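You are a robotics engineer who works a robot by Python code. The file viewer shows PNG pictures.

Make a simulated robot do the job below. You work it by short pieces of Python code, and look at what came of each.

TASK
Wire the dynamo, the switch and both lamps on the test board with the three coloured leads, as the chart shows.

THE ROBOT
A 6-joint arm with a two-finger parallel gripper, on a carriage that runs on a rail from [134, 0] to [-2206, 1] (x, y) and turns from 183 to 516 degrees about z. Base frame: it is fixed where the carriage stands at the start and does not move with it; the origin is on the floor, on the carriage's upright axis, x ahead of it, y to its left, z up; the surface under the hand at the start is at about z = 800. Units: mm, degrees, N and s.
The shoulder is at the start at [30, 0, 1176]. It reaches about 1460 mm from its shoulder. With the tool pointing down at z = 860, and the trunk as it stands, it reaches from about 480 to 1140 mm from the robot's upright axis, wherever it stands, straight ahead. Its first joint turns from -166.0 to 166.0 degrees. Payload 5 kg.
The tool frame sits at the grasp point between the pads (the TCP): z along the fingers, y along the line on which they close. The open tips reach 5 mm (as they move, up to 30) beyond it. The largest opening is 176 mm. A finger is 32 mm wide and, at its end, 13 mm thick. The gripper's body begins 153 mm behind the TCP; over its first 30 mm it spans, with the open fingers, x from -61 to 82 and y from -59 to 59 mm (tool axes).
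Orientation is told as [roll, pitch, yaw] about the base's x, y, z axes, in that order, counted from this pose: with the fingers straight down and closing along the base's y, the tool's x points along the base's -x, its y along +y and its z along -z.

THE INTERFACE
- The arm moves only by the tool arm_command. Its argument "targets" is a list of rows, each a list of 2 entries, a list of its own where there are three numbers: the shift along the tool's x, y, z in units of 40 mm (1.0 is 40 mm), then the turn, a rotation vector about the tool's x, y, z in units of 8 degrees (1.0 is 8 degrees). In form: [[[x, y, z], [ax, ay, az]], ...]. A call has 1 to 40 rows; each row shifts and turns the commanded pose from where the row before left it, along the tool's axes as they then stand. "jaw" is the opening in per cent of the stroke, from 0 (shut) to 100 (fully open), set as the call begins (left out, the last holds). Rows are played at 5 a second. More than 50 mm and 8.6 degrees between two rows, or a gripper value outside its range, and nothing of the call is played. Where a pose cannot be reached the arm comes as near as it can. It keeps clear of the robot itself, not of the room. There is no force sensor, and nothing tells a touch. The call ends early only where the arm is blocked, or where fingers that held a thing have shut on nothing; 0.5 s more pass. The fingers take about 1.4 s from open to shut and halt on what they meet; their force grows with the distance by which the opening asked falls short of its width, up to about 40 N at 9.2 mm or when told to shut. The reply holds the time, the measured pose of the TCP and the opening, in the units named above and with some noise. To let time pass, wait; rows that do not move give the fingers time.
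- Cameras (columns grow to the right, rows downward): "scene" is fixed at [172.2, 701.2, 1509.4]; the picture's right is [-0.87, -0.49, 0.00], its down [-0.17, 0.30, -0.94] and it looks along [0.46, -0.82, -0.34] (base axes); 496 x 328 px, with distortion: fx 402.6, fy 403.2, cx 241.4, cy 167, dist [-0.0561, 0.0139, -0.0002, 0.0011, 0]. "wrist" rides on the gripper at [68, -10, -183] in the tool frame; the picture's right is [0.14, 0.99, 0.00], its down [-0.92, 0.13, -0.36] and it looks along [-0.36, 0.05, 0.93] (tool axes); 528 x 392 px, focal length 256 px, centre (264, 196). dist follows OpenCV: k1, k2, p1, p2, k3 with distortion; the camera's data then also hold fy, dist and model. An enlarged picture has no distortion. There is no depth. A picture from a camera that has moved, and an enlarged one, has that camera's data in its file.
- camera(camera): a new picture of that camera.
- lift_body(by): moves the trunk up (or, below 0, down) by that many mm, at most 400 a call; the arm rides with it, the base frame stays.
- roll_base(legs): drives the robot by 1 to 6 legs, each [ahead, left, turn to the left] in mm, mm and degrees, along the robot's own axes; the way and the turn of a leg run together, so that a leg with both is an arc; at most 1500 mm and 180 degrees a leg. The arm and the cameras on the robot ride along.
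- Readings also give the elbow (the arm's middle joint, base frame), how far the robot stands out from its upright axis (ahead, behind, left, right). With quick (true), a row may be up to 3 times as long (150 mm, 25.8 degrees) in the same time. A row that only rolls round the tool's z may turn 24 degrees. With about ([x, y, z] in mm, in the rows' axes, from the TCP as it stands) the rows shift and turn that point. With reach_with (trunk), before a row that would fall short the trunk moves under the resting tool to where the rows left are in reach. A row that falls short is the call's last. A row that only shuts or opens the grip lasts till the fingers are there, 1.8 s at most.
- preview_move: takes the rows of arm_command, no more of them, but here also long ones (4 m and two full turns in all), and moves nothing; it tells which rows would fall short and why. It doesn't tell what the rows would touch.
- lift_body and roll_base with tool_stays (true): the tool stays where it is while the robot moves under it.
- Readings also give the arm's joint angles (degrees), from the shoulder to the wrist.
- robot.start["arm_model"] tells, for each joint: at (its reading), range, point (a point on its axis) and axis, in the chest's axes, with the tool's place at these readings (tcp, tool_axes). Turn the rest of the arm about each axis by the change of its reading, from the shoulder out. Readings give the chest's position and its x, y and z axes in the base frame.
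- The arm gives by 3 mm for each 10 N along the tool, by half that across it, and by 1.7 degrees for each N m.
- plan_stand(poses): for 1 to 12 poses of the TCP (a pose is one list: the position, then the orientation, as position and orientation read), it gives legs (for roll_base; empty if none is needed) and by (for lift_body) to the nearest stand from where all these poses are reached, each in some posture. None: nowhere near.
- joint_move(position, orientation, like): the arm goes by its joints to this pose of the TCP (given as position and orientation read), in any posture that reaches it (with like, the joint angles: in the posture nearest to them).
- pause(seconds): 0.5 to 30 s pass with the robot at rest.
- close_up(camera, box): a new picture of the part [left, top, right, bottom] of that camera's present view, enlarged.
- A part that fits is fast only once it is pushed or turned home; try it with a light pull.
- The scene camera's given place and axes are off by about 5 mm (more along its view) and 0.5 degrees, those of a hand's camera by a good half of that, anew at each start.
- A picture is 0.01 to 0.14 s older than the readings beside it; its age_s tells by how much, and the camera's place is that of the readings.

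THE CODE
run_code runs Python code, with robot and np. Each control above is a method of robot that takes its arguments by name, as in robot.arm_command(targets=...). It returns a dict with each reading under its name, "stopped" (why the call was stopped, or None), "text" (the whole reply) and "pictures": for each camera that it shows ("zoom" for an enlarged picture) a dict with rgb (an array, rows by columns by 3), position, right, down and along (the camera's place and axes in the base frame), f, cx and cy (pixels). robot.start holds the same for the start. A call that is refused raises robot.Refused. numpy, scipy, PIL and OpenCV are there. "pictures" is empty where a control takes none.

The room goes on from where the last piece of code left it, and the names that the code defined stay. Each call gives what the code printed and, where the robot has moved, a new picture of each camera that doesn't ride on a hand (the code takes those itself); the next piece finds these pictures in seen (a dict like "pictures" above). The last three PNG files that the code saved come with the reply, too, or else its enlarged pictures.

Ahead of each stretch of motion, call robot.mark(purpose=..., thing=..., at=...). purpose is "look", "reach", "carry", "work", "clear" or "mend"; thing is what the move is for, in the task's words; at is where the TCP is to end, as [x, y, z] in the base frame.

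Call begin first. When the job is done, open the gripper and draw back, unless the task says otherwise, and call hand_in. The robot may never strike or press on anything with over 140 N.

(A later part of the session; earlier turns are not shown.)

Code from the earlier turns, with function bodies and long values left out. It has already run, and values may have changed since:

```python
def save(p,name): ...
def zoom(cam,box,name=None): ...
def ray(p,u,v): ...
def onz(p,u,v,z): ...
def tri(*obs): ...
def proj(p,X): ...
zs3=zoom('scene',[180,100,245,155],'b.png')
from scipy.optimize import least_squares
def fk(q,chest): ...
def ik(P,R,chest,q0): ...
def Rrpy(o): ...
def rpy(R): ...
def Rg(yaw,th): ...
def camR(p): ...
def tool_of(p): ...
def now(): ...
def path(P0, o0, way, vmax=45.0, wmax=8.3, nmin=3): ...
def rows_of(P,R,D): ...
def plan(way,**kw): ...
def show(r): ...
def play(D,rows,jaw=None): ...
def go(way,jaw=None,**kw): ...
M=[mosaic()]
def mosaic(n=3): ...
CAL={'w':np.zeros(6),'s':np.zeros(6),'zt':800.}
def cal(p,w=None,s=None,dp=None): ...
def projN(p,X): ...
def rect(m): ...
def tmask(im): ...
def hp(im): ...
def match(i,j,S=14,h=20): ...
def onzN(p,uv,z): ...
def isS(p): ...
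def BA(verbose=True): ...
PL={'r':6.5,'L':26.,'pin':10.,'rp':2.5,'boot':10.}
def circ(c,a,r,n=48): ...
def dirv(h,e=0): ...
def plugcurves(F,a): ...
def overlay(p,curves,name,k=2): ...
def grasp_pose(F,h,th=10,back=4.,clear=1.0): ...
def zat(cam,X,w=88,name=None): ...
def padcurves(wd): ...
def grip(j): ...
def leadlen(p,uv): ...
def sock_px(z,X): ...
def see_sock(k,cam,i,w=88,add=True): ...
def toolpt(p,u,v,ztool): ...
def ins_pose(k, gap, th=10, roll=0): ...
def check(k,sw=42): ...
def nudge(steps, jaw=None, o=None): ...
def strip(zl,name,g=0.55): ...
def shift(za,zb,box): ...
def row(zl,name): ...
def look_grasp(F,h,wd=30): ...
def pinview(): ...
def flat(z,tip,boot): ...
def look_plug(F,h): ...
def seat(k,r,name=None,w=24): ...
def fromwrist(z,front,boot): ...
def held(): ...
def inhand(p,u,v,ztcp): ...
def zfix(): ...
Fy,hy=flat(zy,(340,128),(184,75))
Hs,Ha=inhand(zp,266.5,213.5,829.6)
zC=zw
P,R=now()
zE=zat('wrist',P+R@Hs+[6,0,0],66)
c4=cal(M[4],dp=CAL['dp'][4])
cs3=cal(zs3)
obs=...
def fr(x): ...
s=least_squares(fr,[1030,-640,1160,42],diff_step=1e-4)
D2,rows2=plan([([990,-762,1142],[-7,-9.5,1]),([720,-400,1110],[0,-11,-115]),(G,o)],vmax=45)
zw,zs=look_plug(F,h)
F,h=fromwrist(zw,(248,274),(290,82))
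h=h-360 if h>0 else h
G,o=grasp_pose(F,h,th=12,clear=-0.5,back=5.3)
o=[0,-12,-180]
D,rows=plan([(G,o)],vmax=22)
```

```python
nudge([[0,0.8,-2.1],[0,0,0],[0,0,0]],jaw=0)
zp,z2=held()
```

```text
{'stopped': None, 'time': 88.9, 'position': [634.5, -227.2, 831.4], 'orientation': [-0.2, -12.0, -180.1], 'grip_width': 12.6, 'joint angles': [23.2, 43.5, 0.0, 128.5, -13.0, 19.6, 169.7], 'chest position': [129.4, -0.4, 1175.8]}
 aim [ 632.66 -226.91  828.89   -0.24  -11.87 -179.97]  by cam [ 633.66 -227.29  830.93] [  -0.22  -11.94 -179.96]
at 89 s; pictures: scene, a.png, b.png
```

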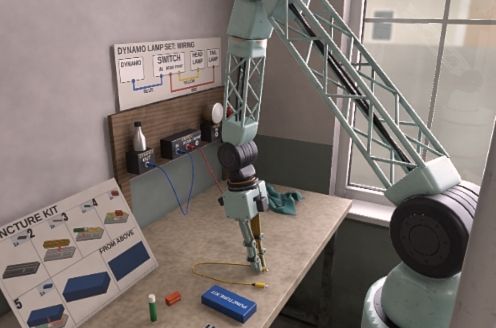

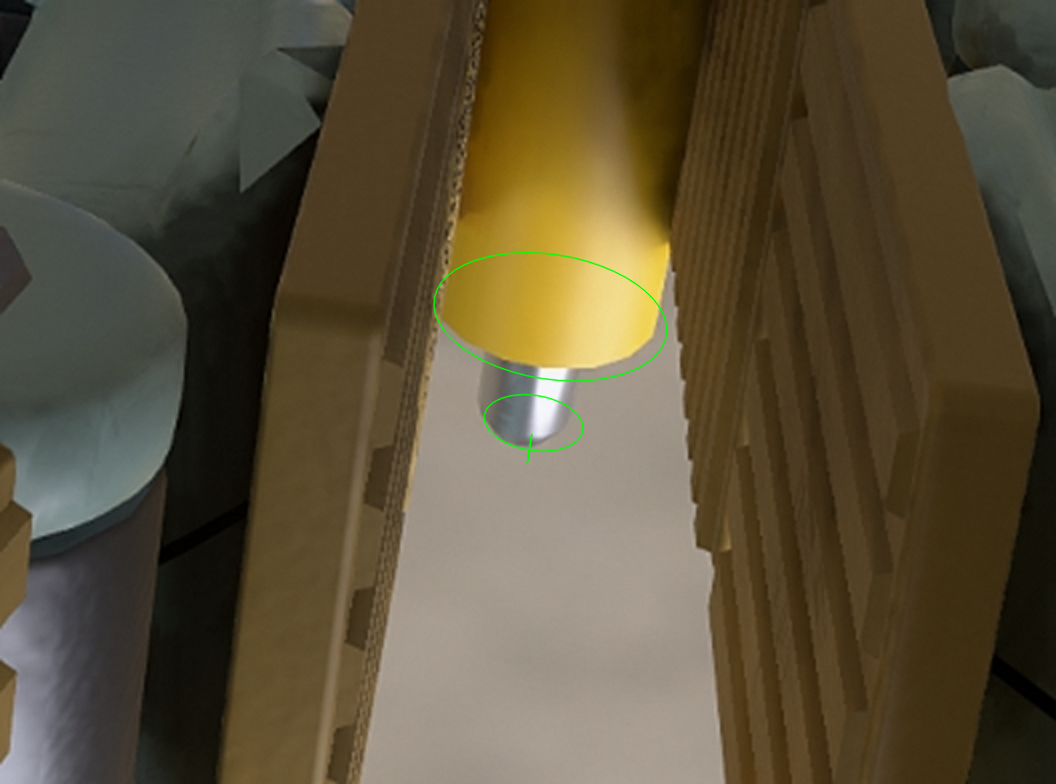

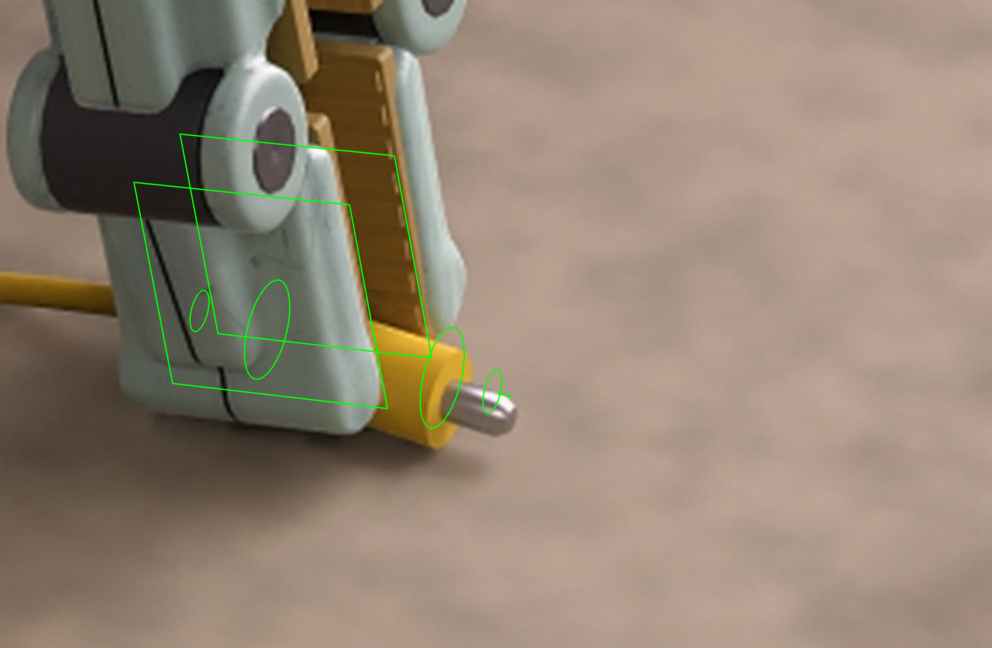

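```python
Hs,Ha=inhand(zp,263.5,204,831.0);print(Hs,Ha)
G,o=ins_pose('head',9,th=12);print(G,o)
robot.mark(purpose='carry',thing='yellow lead to head lamp IN',at=G.tolist())
go([([636,-230,950],[0,-12,-172]),([770,-520,1095],[0,-12,-60]),([900,G[1],G[2]+4],o),(G-[40,0,0],o),(G,o)],vmax=31)
zw,zs=check('head',60)
zz=zoom('scene',[140,90,300,260],'c.png')
```

```text
[-28.72  -0.45  32.28] [-0.98  0.    0.21]
[ 988.09 -639.4  1093.16] [  0. -12.   0.]
{'stopped': None, 'time': 95.1, 'position': [987.3, -642.2, 1091.9], 'orientation': [0.2, -12.0, 0.0], 'grip_width': 12.6, 'joint angles': [40.5, 51.8, 0.0, 59.1, 9.0, 60.4, -44.2], 'chest position': [129.4, -0.4, 1175.8]}
 aim [ 988.09 -639.4  1093.16    0.    -12.      0.  ]  by cam [ 986.85 -640.31 1092.11] [  0.27 -11.95  -0.04]
tip-socket [-10.26  -0.79  -1.08] axis [1. 0. 0.]
at 95 s; pictures: scene, a.png, b.png, c.png
```

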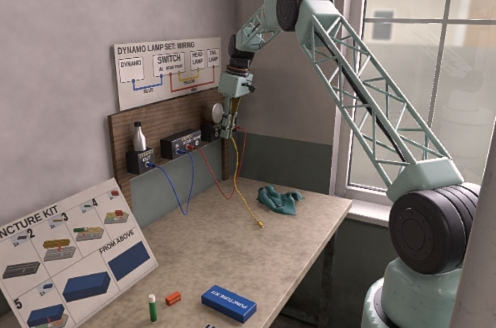

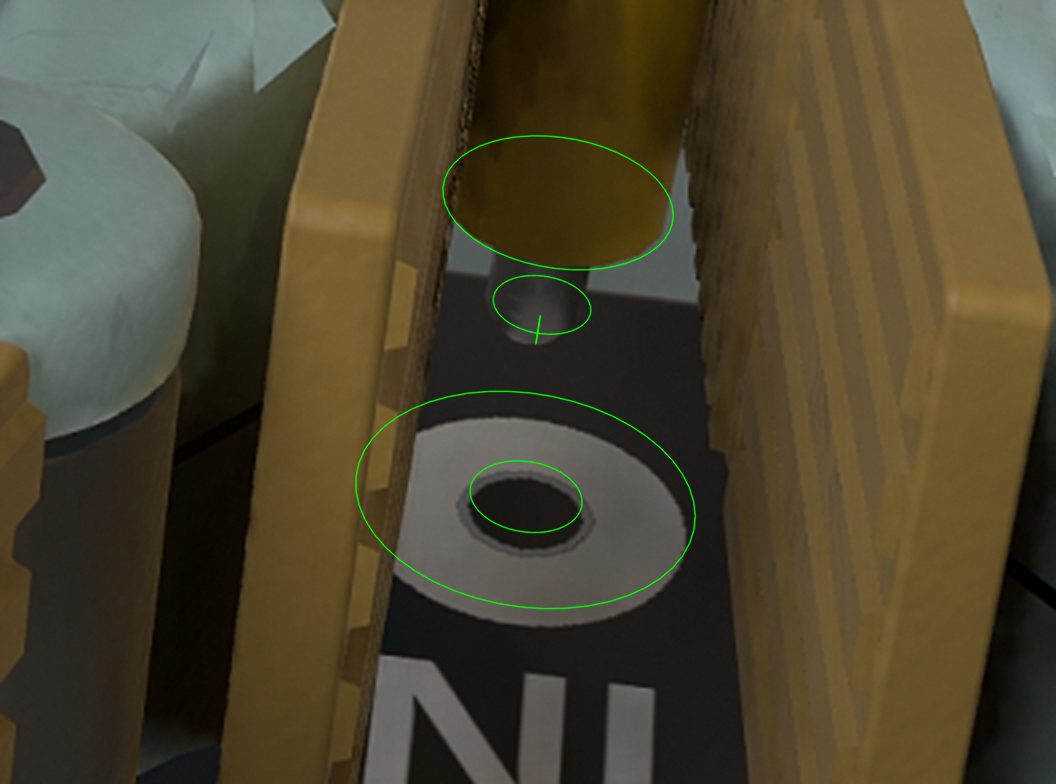

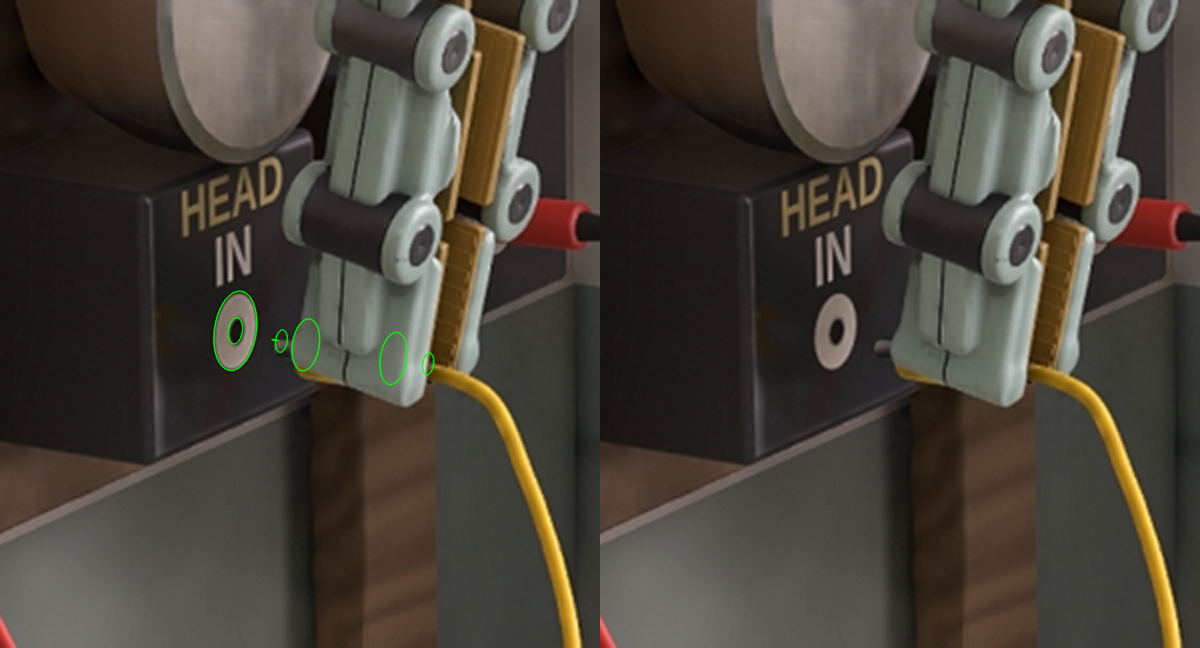

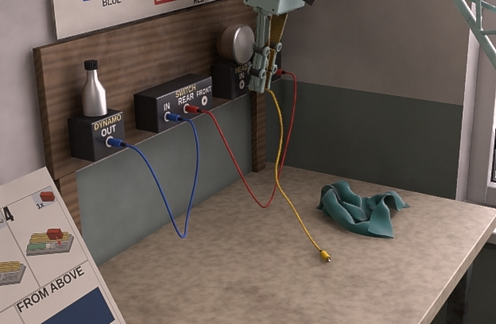

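```python
robot.mark(purpose='work',thing='yellow plug into head lamp IN',at=ins_pose('head',-10,12)[0].tolist())
nudge([[3,0.6,1.4],[3,0.4,1.0],[2.8,0,0.1]])
zw,zs=check('head',42)
```

```text
{'stopped': None, 'time': 96.1, 'position': [995.5, -640.0, 1094.5], 'orientation': [0.1, -11.9, 0.0], 'grip_width': 12.6, 'joint angles': [40.1, 52.5, 0.0, 57.3, 8.7, 61.4, -43.4], 'chest position': [129.4, -0.4, 1175.7]}
 aim [ 995.65 -639.31 1094.61    0.27  -11.95   -0.04]  by cam [ 995.7  -639.89 1093.75] [  0.25 -11.97   0.04]
tip-socket [-1.4  -0.32  0.57] axis [1. 0. 0.]
at 96 s; pictures: scene, a.png, b.png
```

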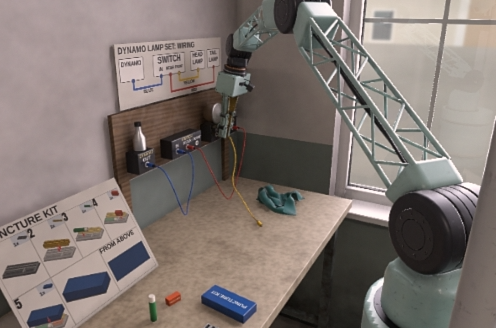

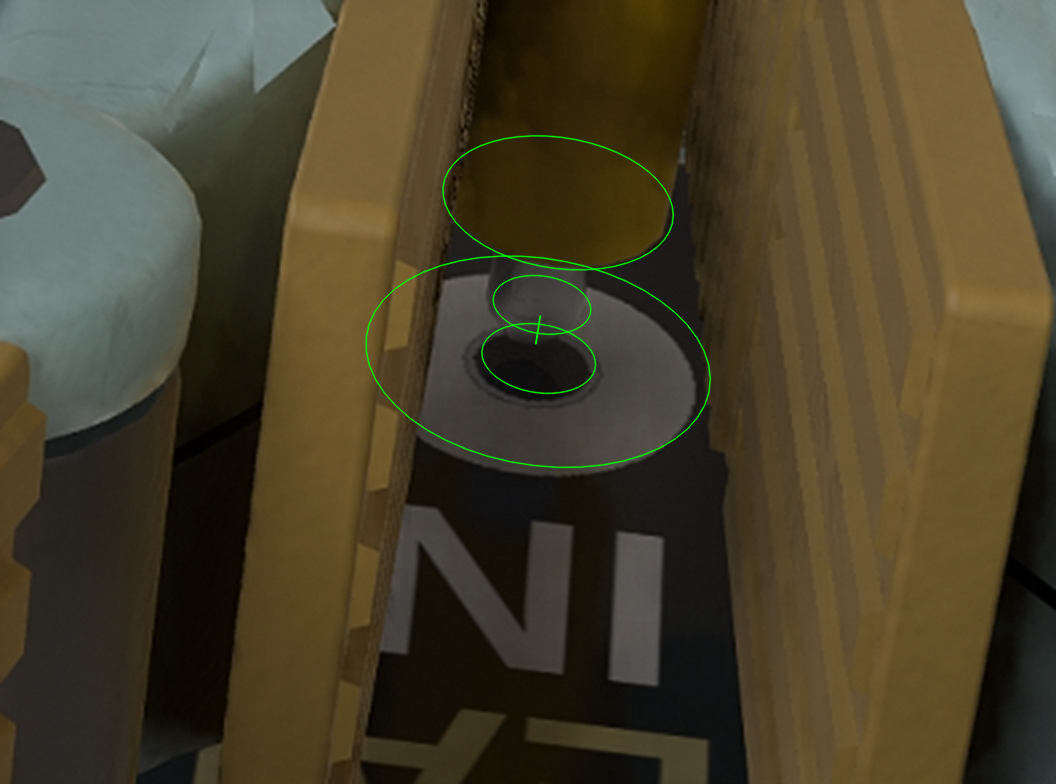

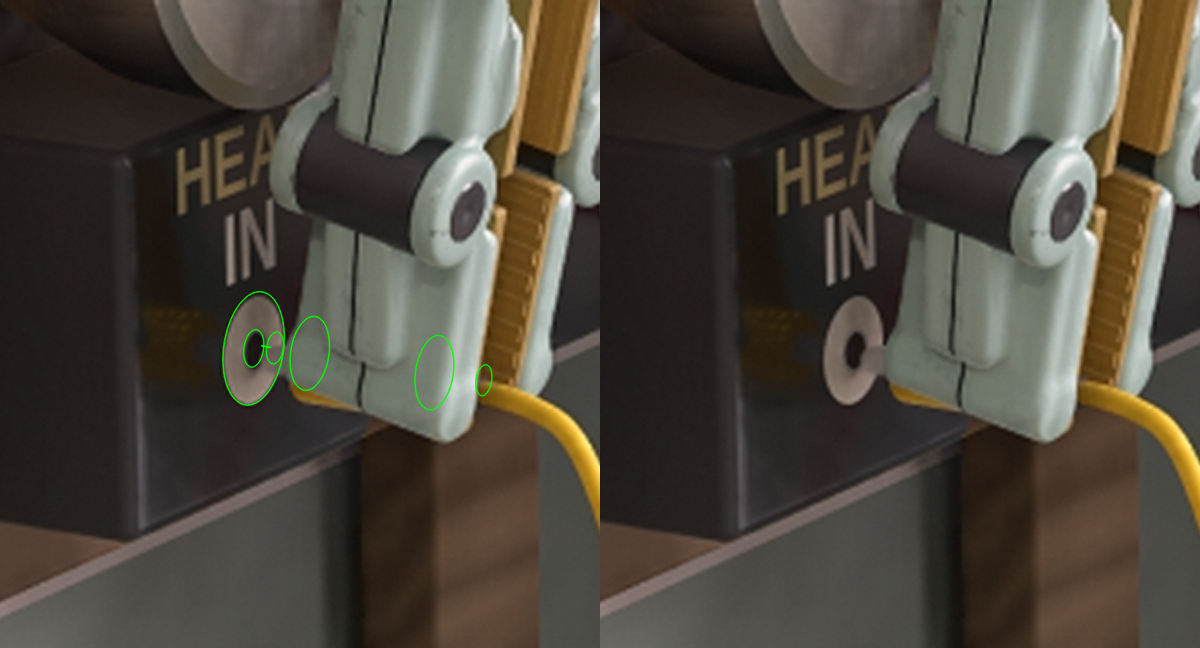

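```python
nudge([[0.8,0,0.8],[2.2,0,0],[2.5,0,0]])
zw,zs=check('head',60);zA=zw;strip([zA],'a.png')
```

```text
{'stopped': None, 'time': 97.1, 'position': [1001.3, -640.1, 1094.5], 'orientation': [0.2, -11.6, -0.1], 'grip_width': 12.6, 'joint angles': [39.8, 53.1, 0.0, 55.8, 8.5, 62.6, -43.0], 'chest position': [129.4, -0.4, 1175.7]}
 aim [1001.2  -639.89 1094.55    0.25  -11.97    0.04]  by cam [1001.03 -638.86 1094.62] [  0.24 -11.57   0.08]
tip-socket [3.74 0.73 1.17] axis [ 1.    0.   -0.01]
at 97 s; pictures: scene, b.png, a.png
```

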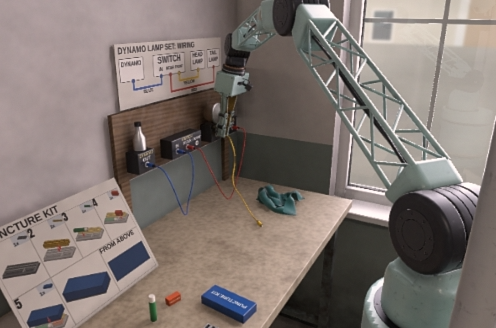

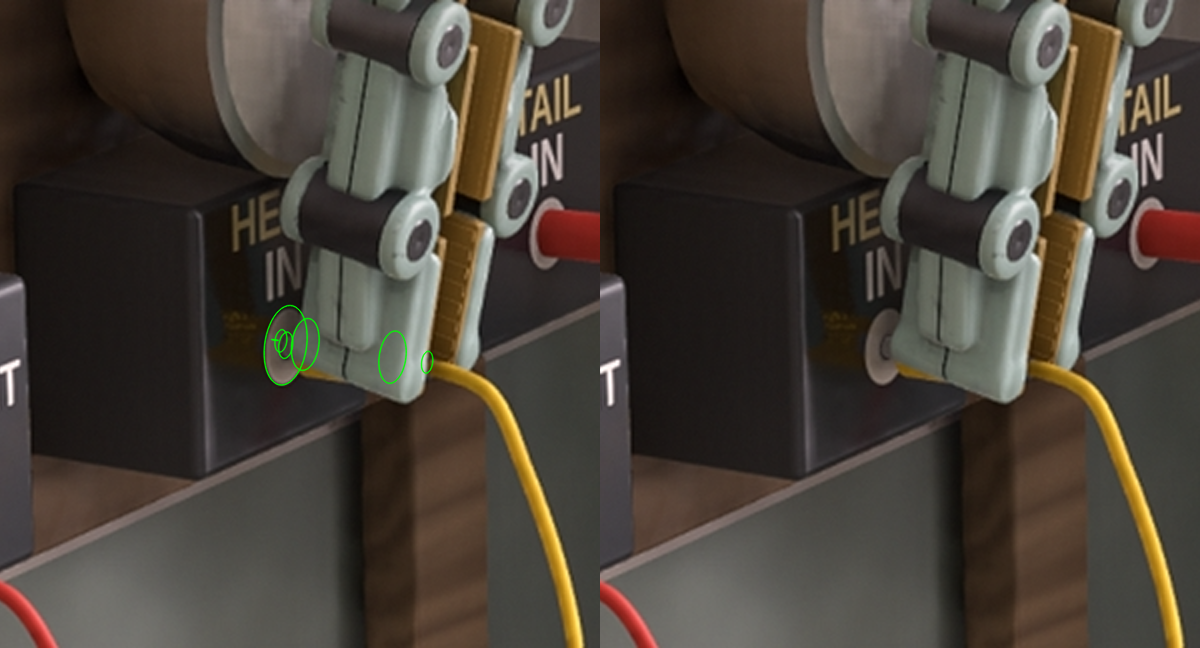

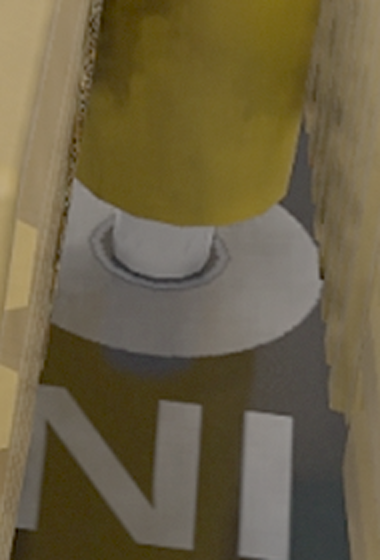

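```python
nudge([[2.7,0,0],[2.7,0,0],[2.4,0,0],[1.9,0,0],[0,0,0]])
zw,zs=check('head',70);zB=zw;strip([zA,zB],'a.png')
```

```text
{'stopped': None, 'time': 98.4, 'position': [1007.6, -640.2, 1095.5], 'orientation': [0.2, -11.3, 0.1], 'grip_width': 12.6, 'joint angles': [39.5, 53.9, 0.0, 53.8, 8.2, 63.9, -42.5], 'chest position': [129.0, -0.4, 1175.7]}
 aim [1010.73 -638.86 1094.62    0.24  -11.57    0.08]  by cam [1006.66 -638.98 1094.54] [  0.42 -11.34   0.04]
tip-socket [9.28 0.69 0.94] axis [ 1.    0.   -0.01]
at 98 s; pictures: scene, b.png, a.png
```

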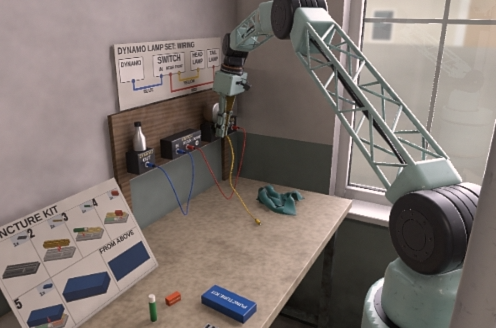

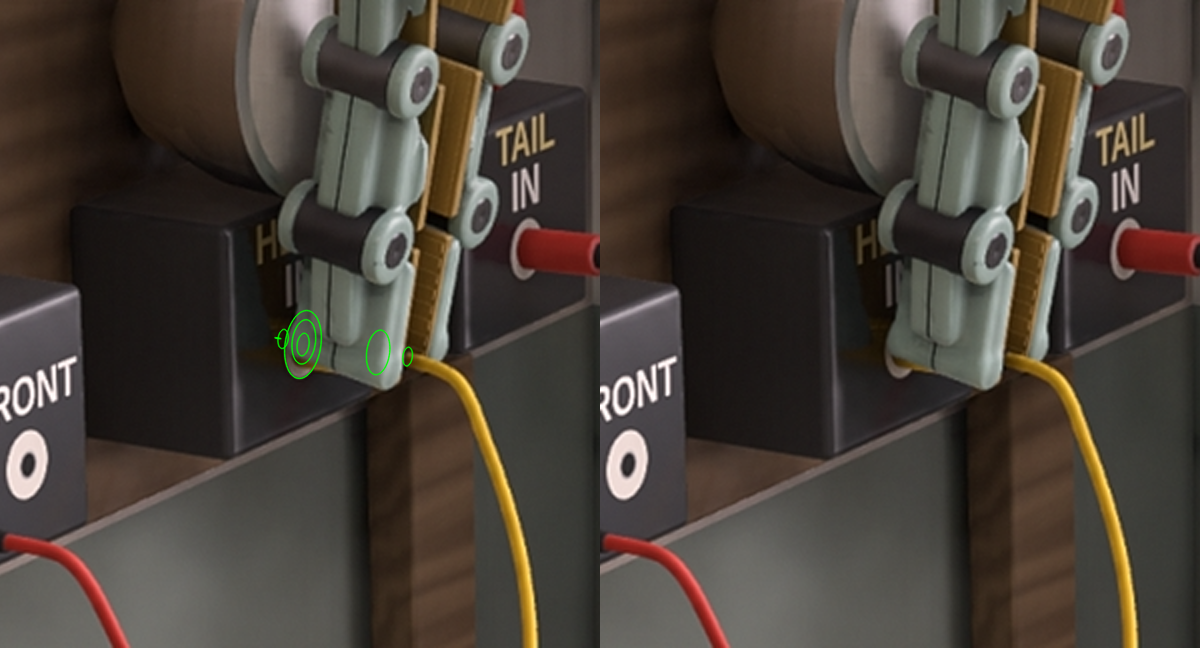

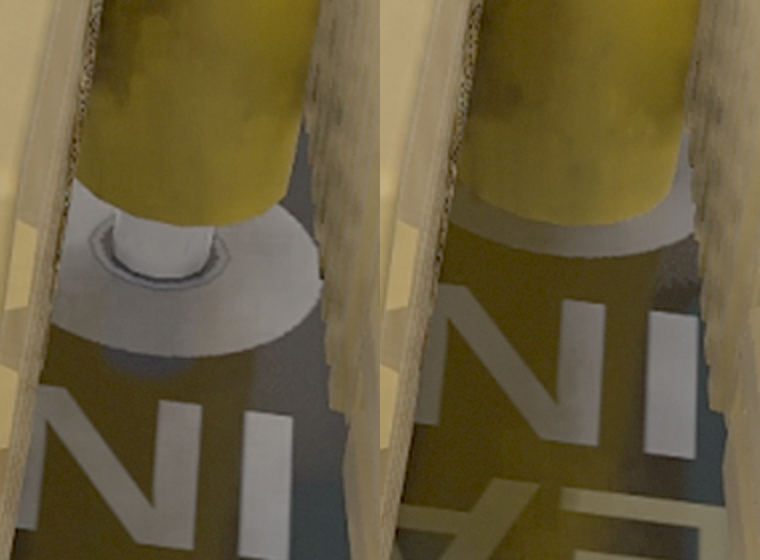

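```python
robot.mark(purpose='work',thing='light pull on yellow plug in head lamp IN',at=ins_pose('head',-9,12)[0].tolist())
nudge([[-3,0,0],[-2.0,0,0],[0,0,0]])
zw,zs=check('head');zC=zw
print('label shift px (7.5 px = 1 mm)',shift(zB,zC,(235,160,335,245)));strip([zB,zC],'a.png')
zy=zoom('scene',[235,206,277,234],'b.png')
```

```text
{'stopped': None, 'time': 99.1, 'position': [1007.3, -639.9, 1095.1], 'orientation': [-0.1, -11.9, -0.1], 'grip_width': 12.6, 'joint angles': [39.7, 53.2, 0.0, 55.5, 8.5, 62.1, -42.7], 'chest position': [128.3, 0.1, 1175.9]}
 aim [1001.66 -638.98 1094.54    0.42  -11.34    0.04]  by cam [1007.04 -640.25 1095.38] [  0.06 -12.11  -0.08]
tip-socket [10.   -0.87  2.3 ] axis [ 1. -0.  0.]
label shift px (7.5 px = 1 mm) (-2, 2, 0.99)
at 99 s; pictures: scene, a.png, b.png
```

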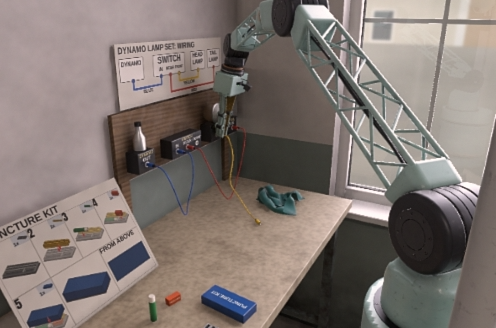

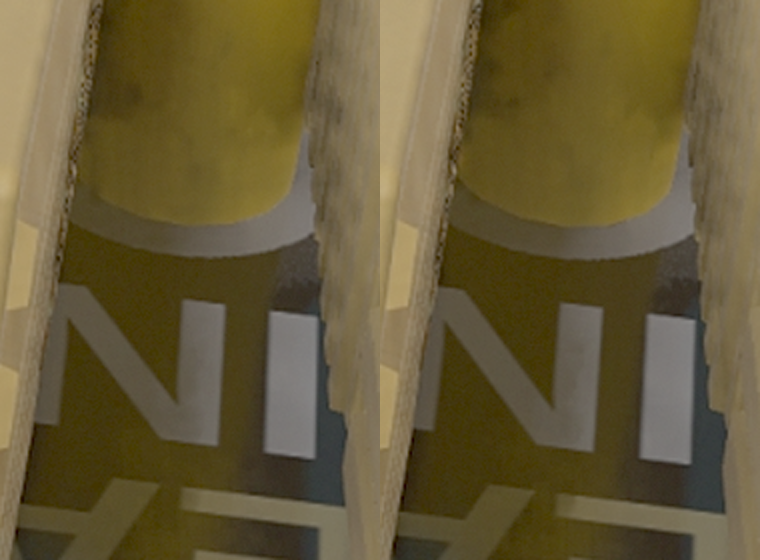

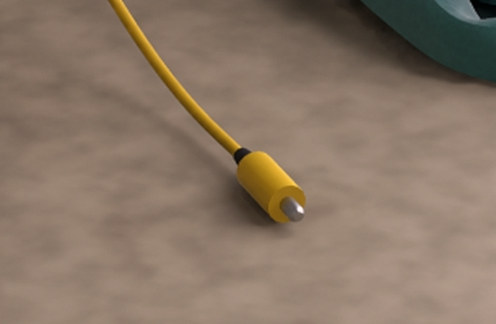

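```python
robot.mark(purpose='clear',thing='yellow plug in head lamp IN',at=[980,-638,1135])
grip(17)
P,R=now();zE=zat('wrist',P+R@Hs+[6,0,0],66);strip([zC,zE],'a.png')
zy=zoom('scene',[235,206,277,234],'b.png')
F,h=fromwrist(zy,(287.5,204),(240,154))
overlay(zy,plugcurves(F,dirv(h)),'b.png')
for cx in(129,60,0,-50):
    ch=np.array([cx,0,1176])
    for dy,rl in[(0,0),(-4,0),(-7,0)]:
        G,o=grasp_pose(F,h+dy,9);o[0]=rl
        q,e=ik(G,Rrpy(o),ch,[35,40,0,100,0,50,-160]);q2,e=ik(G+[0,0,60],Rrpy(o),ch,[35,40,0,100,0,50,-160]);print(cx,dy,rl,q.round(0),q2[6].round(0))
```

```text
{'stopped': None, 'time': 99.9, 'position': [1004.7, -640.3, 1095.3], 'orientation': [0.0, -12.0, -0.1], 'grip_width': 29.3, 'joint angles': [39.7, 53.1, 0.0, 55.7, 8.6, 62.0, -42.8], 'chest position': [127.8, 0.2, 1175.9]}
[1005.13 -639.   1094.09] [  0.15 -12.11  -0.16]
len 36.75112811531046 F [ 752.09 -478.83  805.36] h 141.5043379709372
129 0 0 [  39.   53.    0.   94.   -0.   42. -180.] -180.0
129 -4 0 [  39.   53.    0.   94.    1.   42. -177.] -177.0
129 -7 0 [  40.   53.    0.   94.    1.   42. -175.] -175.0
60 0 0 [  36.   56.    0.   85.    1.   48. -178.] -178.0
60 -4 0 [  36.   56.    0.   85.    1.   48. -175.] -175.0
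60 -7 0 [  37.   56.    0.   85.    2.   47. -173.] -172.0
0 0 0 [  34.   60.    0.   76.    1.   53. -176.] -176.0
0 -4 0 [  34.   59.    0.   76.    2.   53. -173.] -173.0
0 -7 0 [  35.   59.    0.   77.    2.   53. -170.] -170.0
-50 0 0 [  32.   63.    0.   68.    1.   58. -175.] -174.0
-50 -4 0 [  33.   63.    0.   68.    2.   58. -171.] -171.0
-50 -7 0 [  33.   63.    0.   68.    2.   58. -169.] -169.0
at 100 s; pictures: scene, a.png, b.png
```

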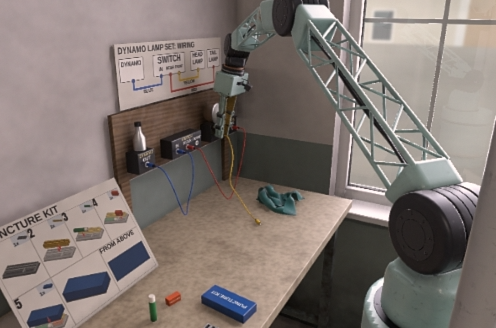

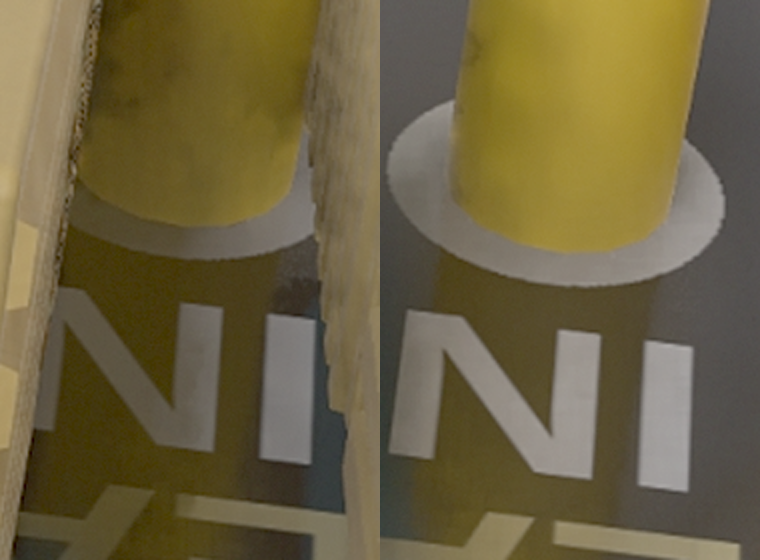

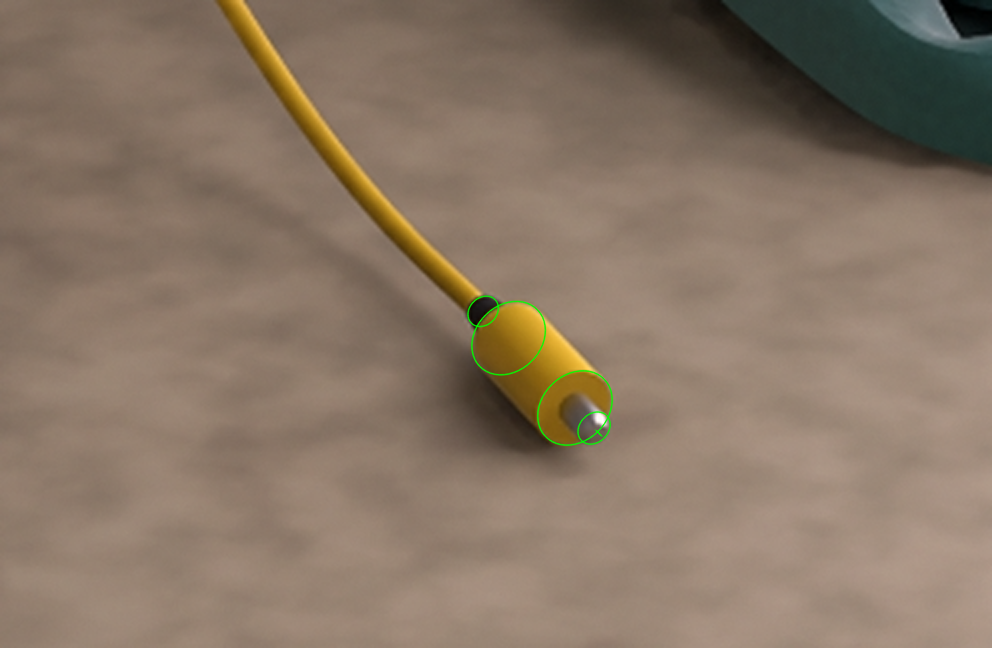

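```python
def last_pose(F,h,yaw):
    F2=F-25.5*dirv(h)+25.5*dirv(yaw)-2.0*dirv(yaw+90)
    return grasp_pose(F2,yaw,th=9,clear=-0.3,back=4.5)
G,o=last_pose(F,h,128.5);print(G,ik(G,Rrpy(o),np.array([129,0,1176]),[35,40,0,100,0,50,-160]))
D,rows=plan([([978,-638,1142],[0,-12,0]),([805,-520,1125],[0,-10,95]),(G+[0,0,45],o)],vmax=42)
t=robot.preview_move(targets=rows)['text'];print(t)
if 'every row' in t:
    robot.mark(purpose='reach',thing='yellow lead, second plug',at=G.tolist())
    play(D,rows,jaw=21)
    zw,zs=look_plug(F,h);overlay(zs,plugcurves(F,dirv(h)),'b.png')
```

```text
[ 773.24 -492.99  830.11] (array([  39.53,   53.07,    0.  ,   94.21,    2.8 ,   41.57, -170.28]), np.float64(2.7060521483197014e-11))
every row is in reach
{'stopped': None, 'time': 104.5, 'position': [775.2, -494.2, 877.5], 'orientation': [0.2, -9.0, 128.4], 'grip_width': 36.0, 'joint angles': [39.7, 50.1, 0.0, 93.8, 2.4, 45.0, -169.8], 'chest position': [127.9, 0.2, 1175.9]}
 aim [ 773.24 -492.99  875.11    0.     -9.    128.5 ]  by cam [ 774.73 -493.17  875.9 ] [  0.19  -8.98 128.48]
at 105 s; pictures: scene, a.png, b.png
```

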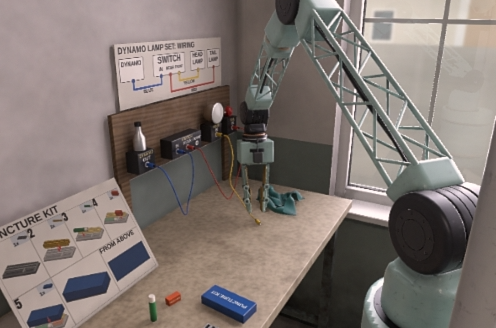

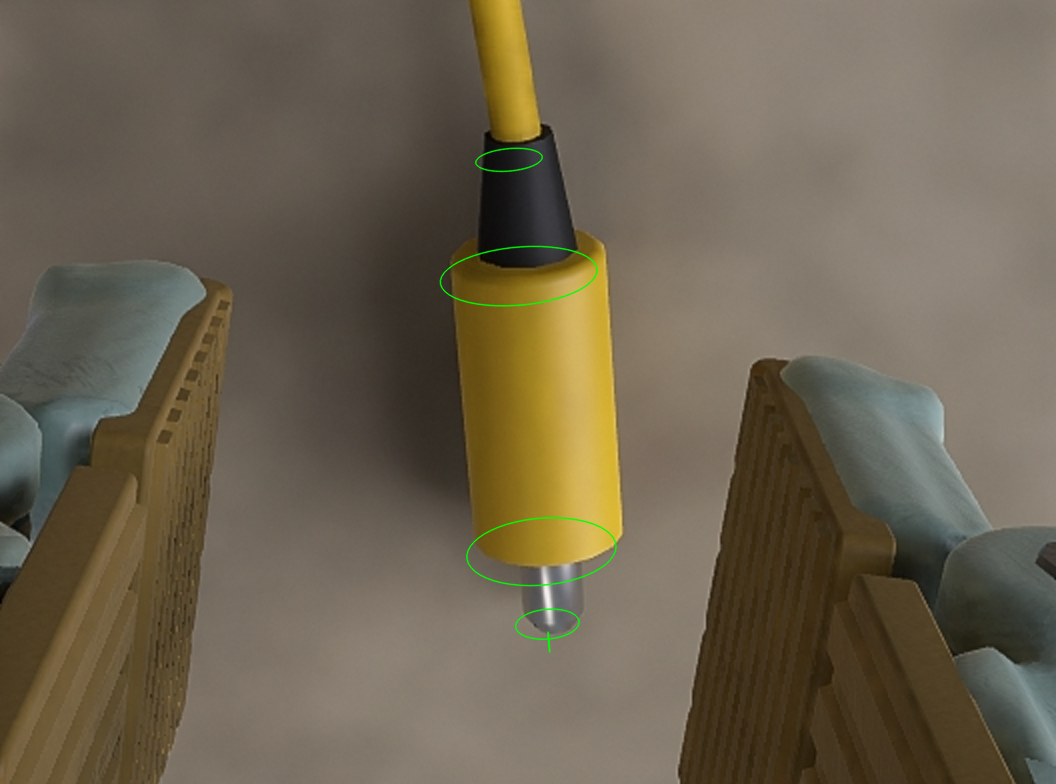

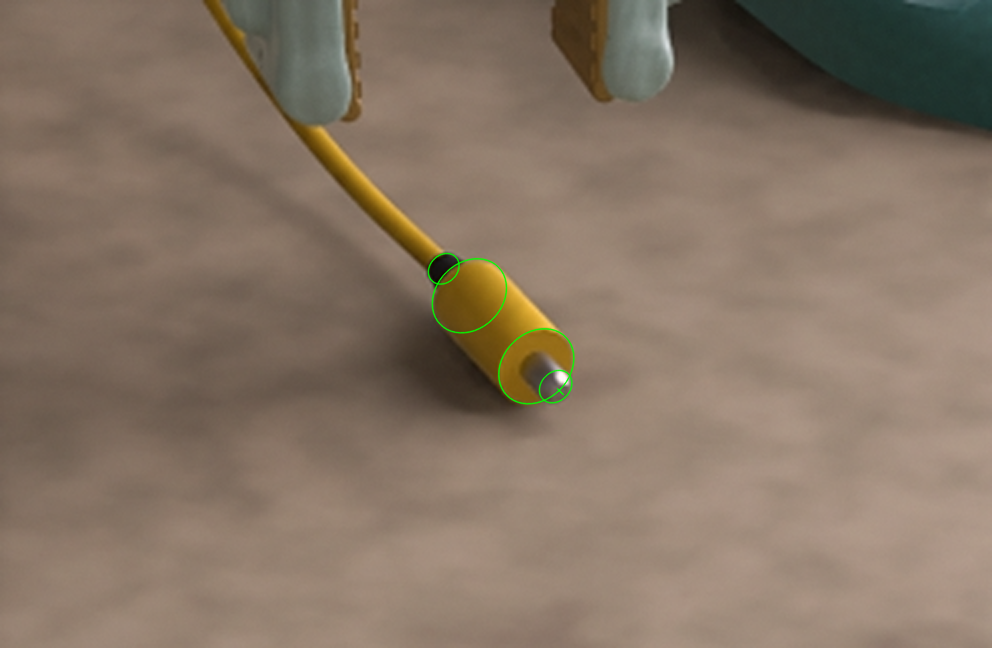

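```python
F,h=fromwrist(zw,(274,267),(259,67))
G,o=last_pose(F,h,129);G[2]-=0.5
D,rows=plan([(G,o)],vmax=22);print(robot.preview_move(targets=rows)['text'])
play(D,rows)
z1,z2=look_grasp(F,h,36.3)
```

```text
len 36.00670099212052 F [ 752.9  -480.36  805.36] h 141.18903352754177
every row is in reach
{'stopped': None, 'time': 105.6, 'position': [771.8, -495.9, 830.7], 'orientation': [0.2, -9.2, 129.0], 'grip_width': 36.0, 'joint angles': [39.9, 53.2, 0.0, 93.7, 2.5, 42.2, -170.5], 'chest position': [128.9, 0.8, 1176.2]}
 aim [ 773.95 -494.62  829.61    0.     -9.    129.  ]  by cam [ 773.28 -496.51  830.45] [  0.26  -9.23 128.99]
at 106 s; pictures: scene, a.png, b.png
```

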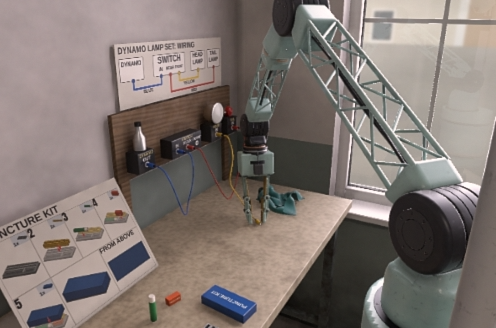

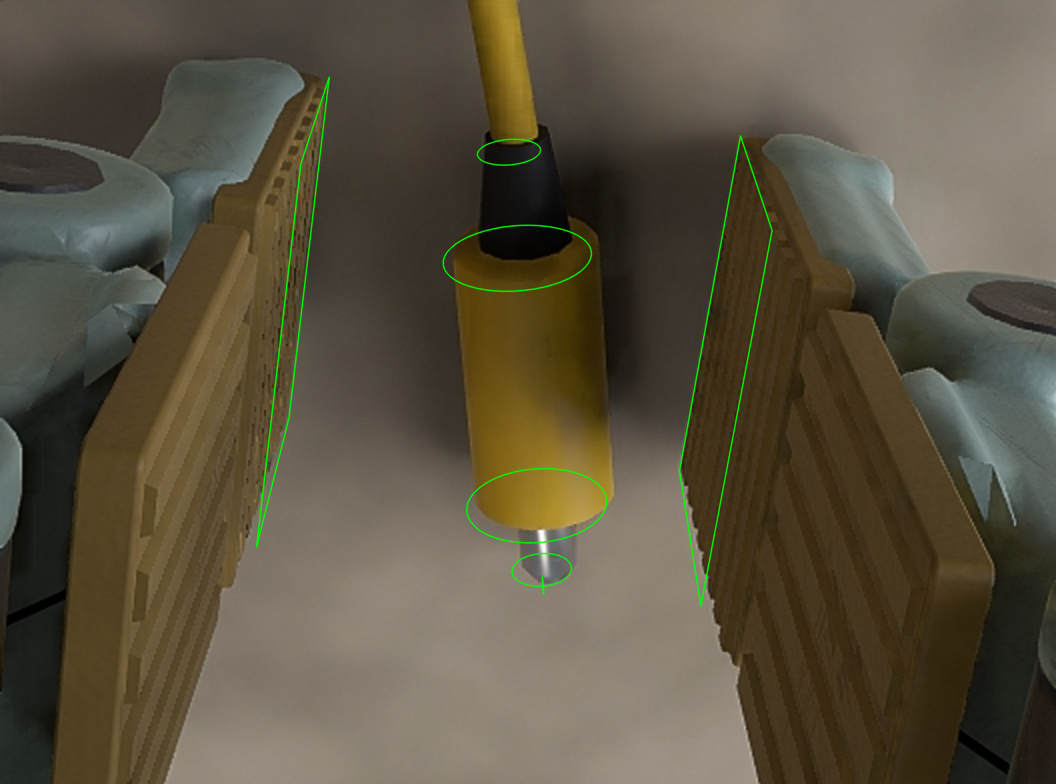

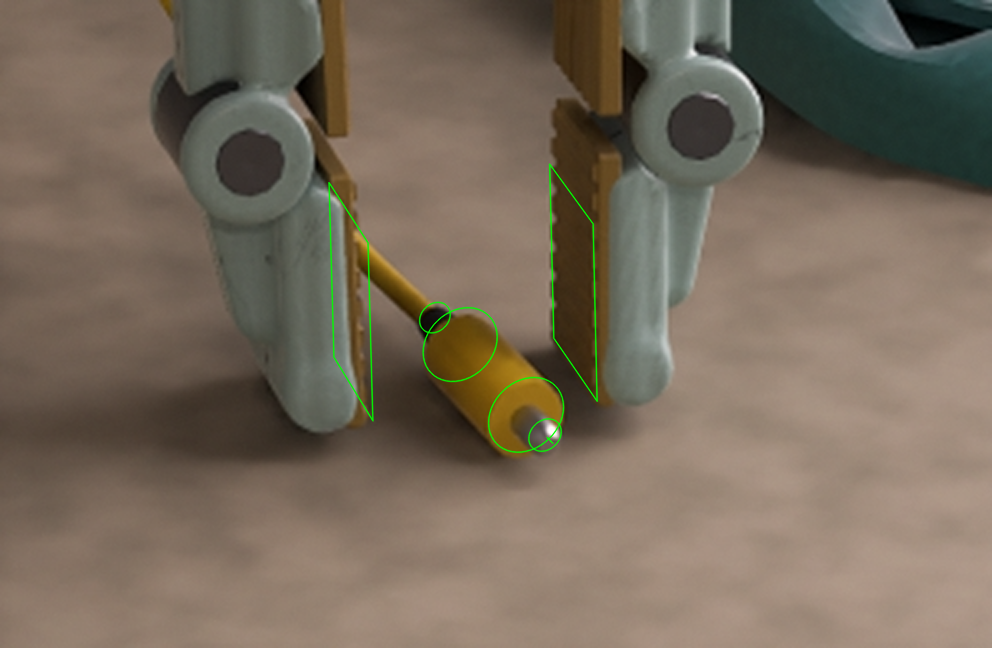

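```python
grip(0)
zp,z2=held()
P,R=now();z1=zat('wrist',P+R@[-8,0,28],110);overlay(z1,padcurves(13),'c.png');
```

```text
{'stopped': None, 'time': 106.6, 'position': [773.0, -496.0, 829.6], 'orientation': [0.0, -9.1, 129.0], 'grip_width': 12.7, 'joint angles': [39.9, 53.2, 0.0, 93.9, 2.6, 41.8, -170.8], 'chest position': [129.0, 0.7, 1176.1]}
[ 772.57 -496.38  829.4 ] [  0.09  -8.93 128.98]
at 107 s; pictures: scene, a.png, b.png, c.png
```

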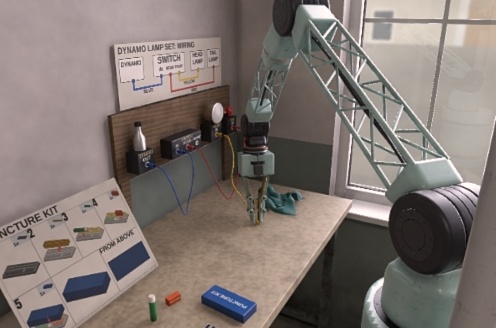

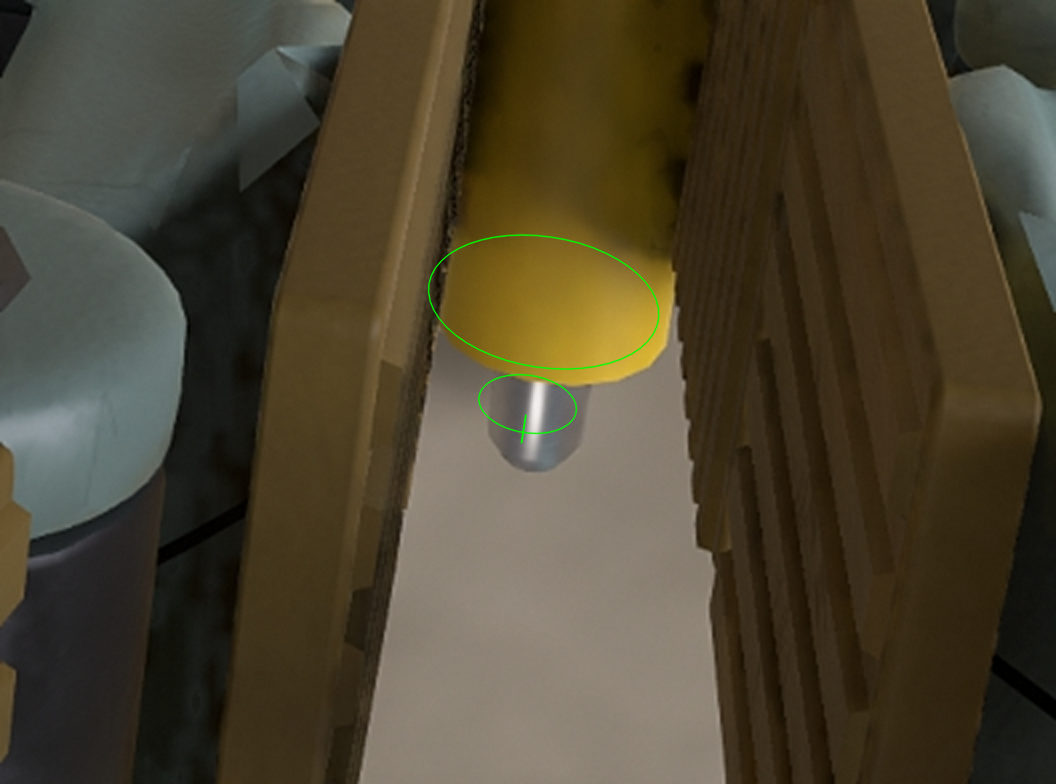

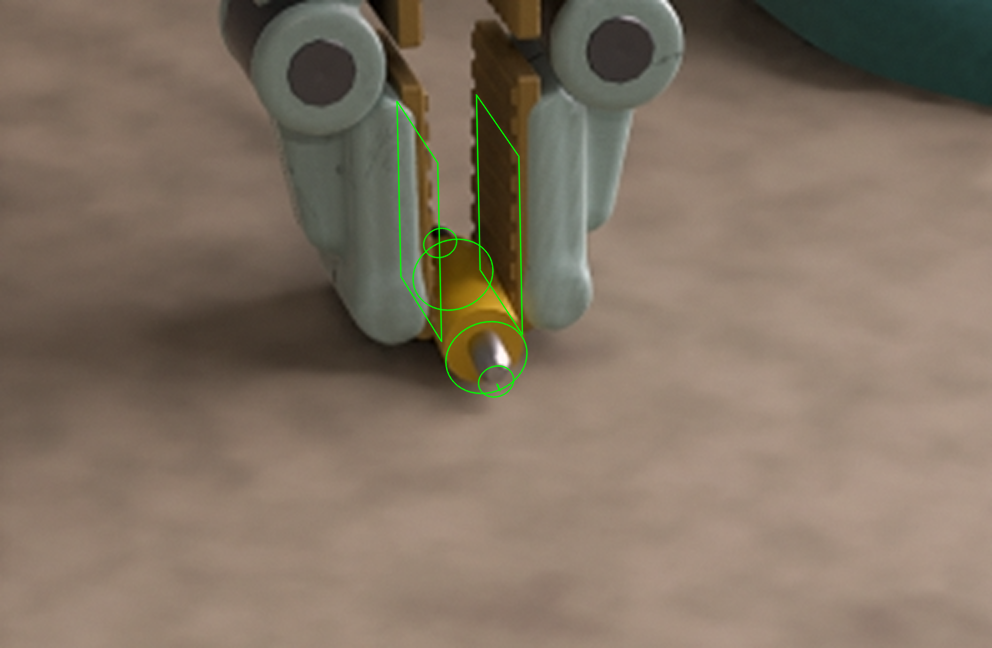

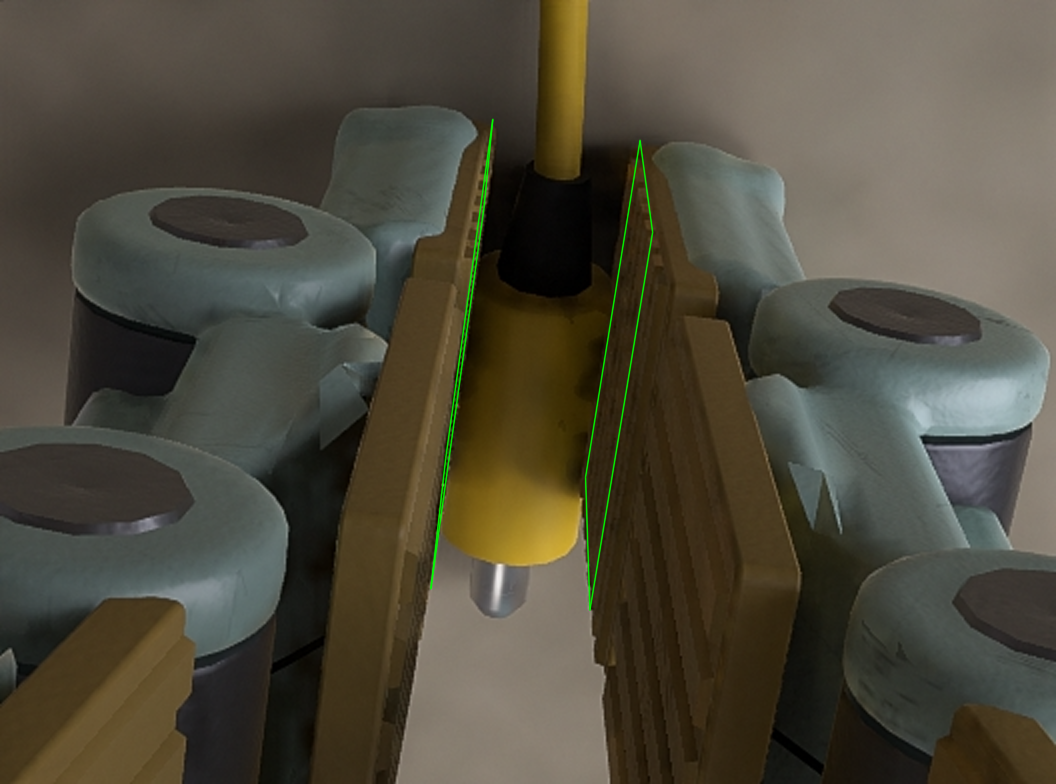

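```python
Hs,Ha=inhand(zp,268,214.5,829.7);print(Hs,Ha)
G,o=ins_pose('front',6.5,th=8.9);G[2]+=0.8;print(G,o)
robot.mark(purpose='carry',thing='yellow lead to switch FRONT',at=G.tolist())
go([([778,-498,950],[0,-9,118]),([840,-490,1092],[0,-9,20]),([935,G[1],G[2]],o),(G,o)],vmax=34)
zw,zs=check('front')
zz=zoom('scene',[140,90,300,260],'c.png')
```

```text
[-28.53   0.11  29.11] [-0.99 -0.    0.16]
[ 992.59 -500.16 1092.99] [ 0.  -8.9  0. ]
{'stopped': None, 'time': 112.5, 'position': [994.8, -500.2, 1094.5], 'orientation': [0.4, -9.1, 0.0], 'grip_width': 12.7, 'joint angles': [32.9, 45.2, 0.0, 72.4, 6.2, 55.1, -36.0], 'chest position': [129.1, 0.6, 1176.1]}
 aim [ 992.59 -500.16 1092.99    0.     -8.9     0.  ]  by cam [ 994.06 -501.2  1093.3 ] [ 0.42 -8.89  0.14]
tip-socket [-5.03 -0.74  1.11] axis [ 1.  0. -0.]
at 113 s; pictures: scene, a.png, b.png, c.png
```

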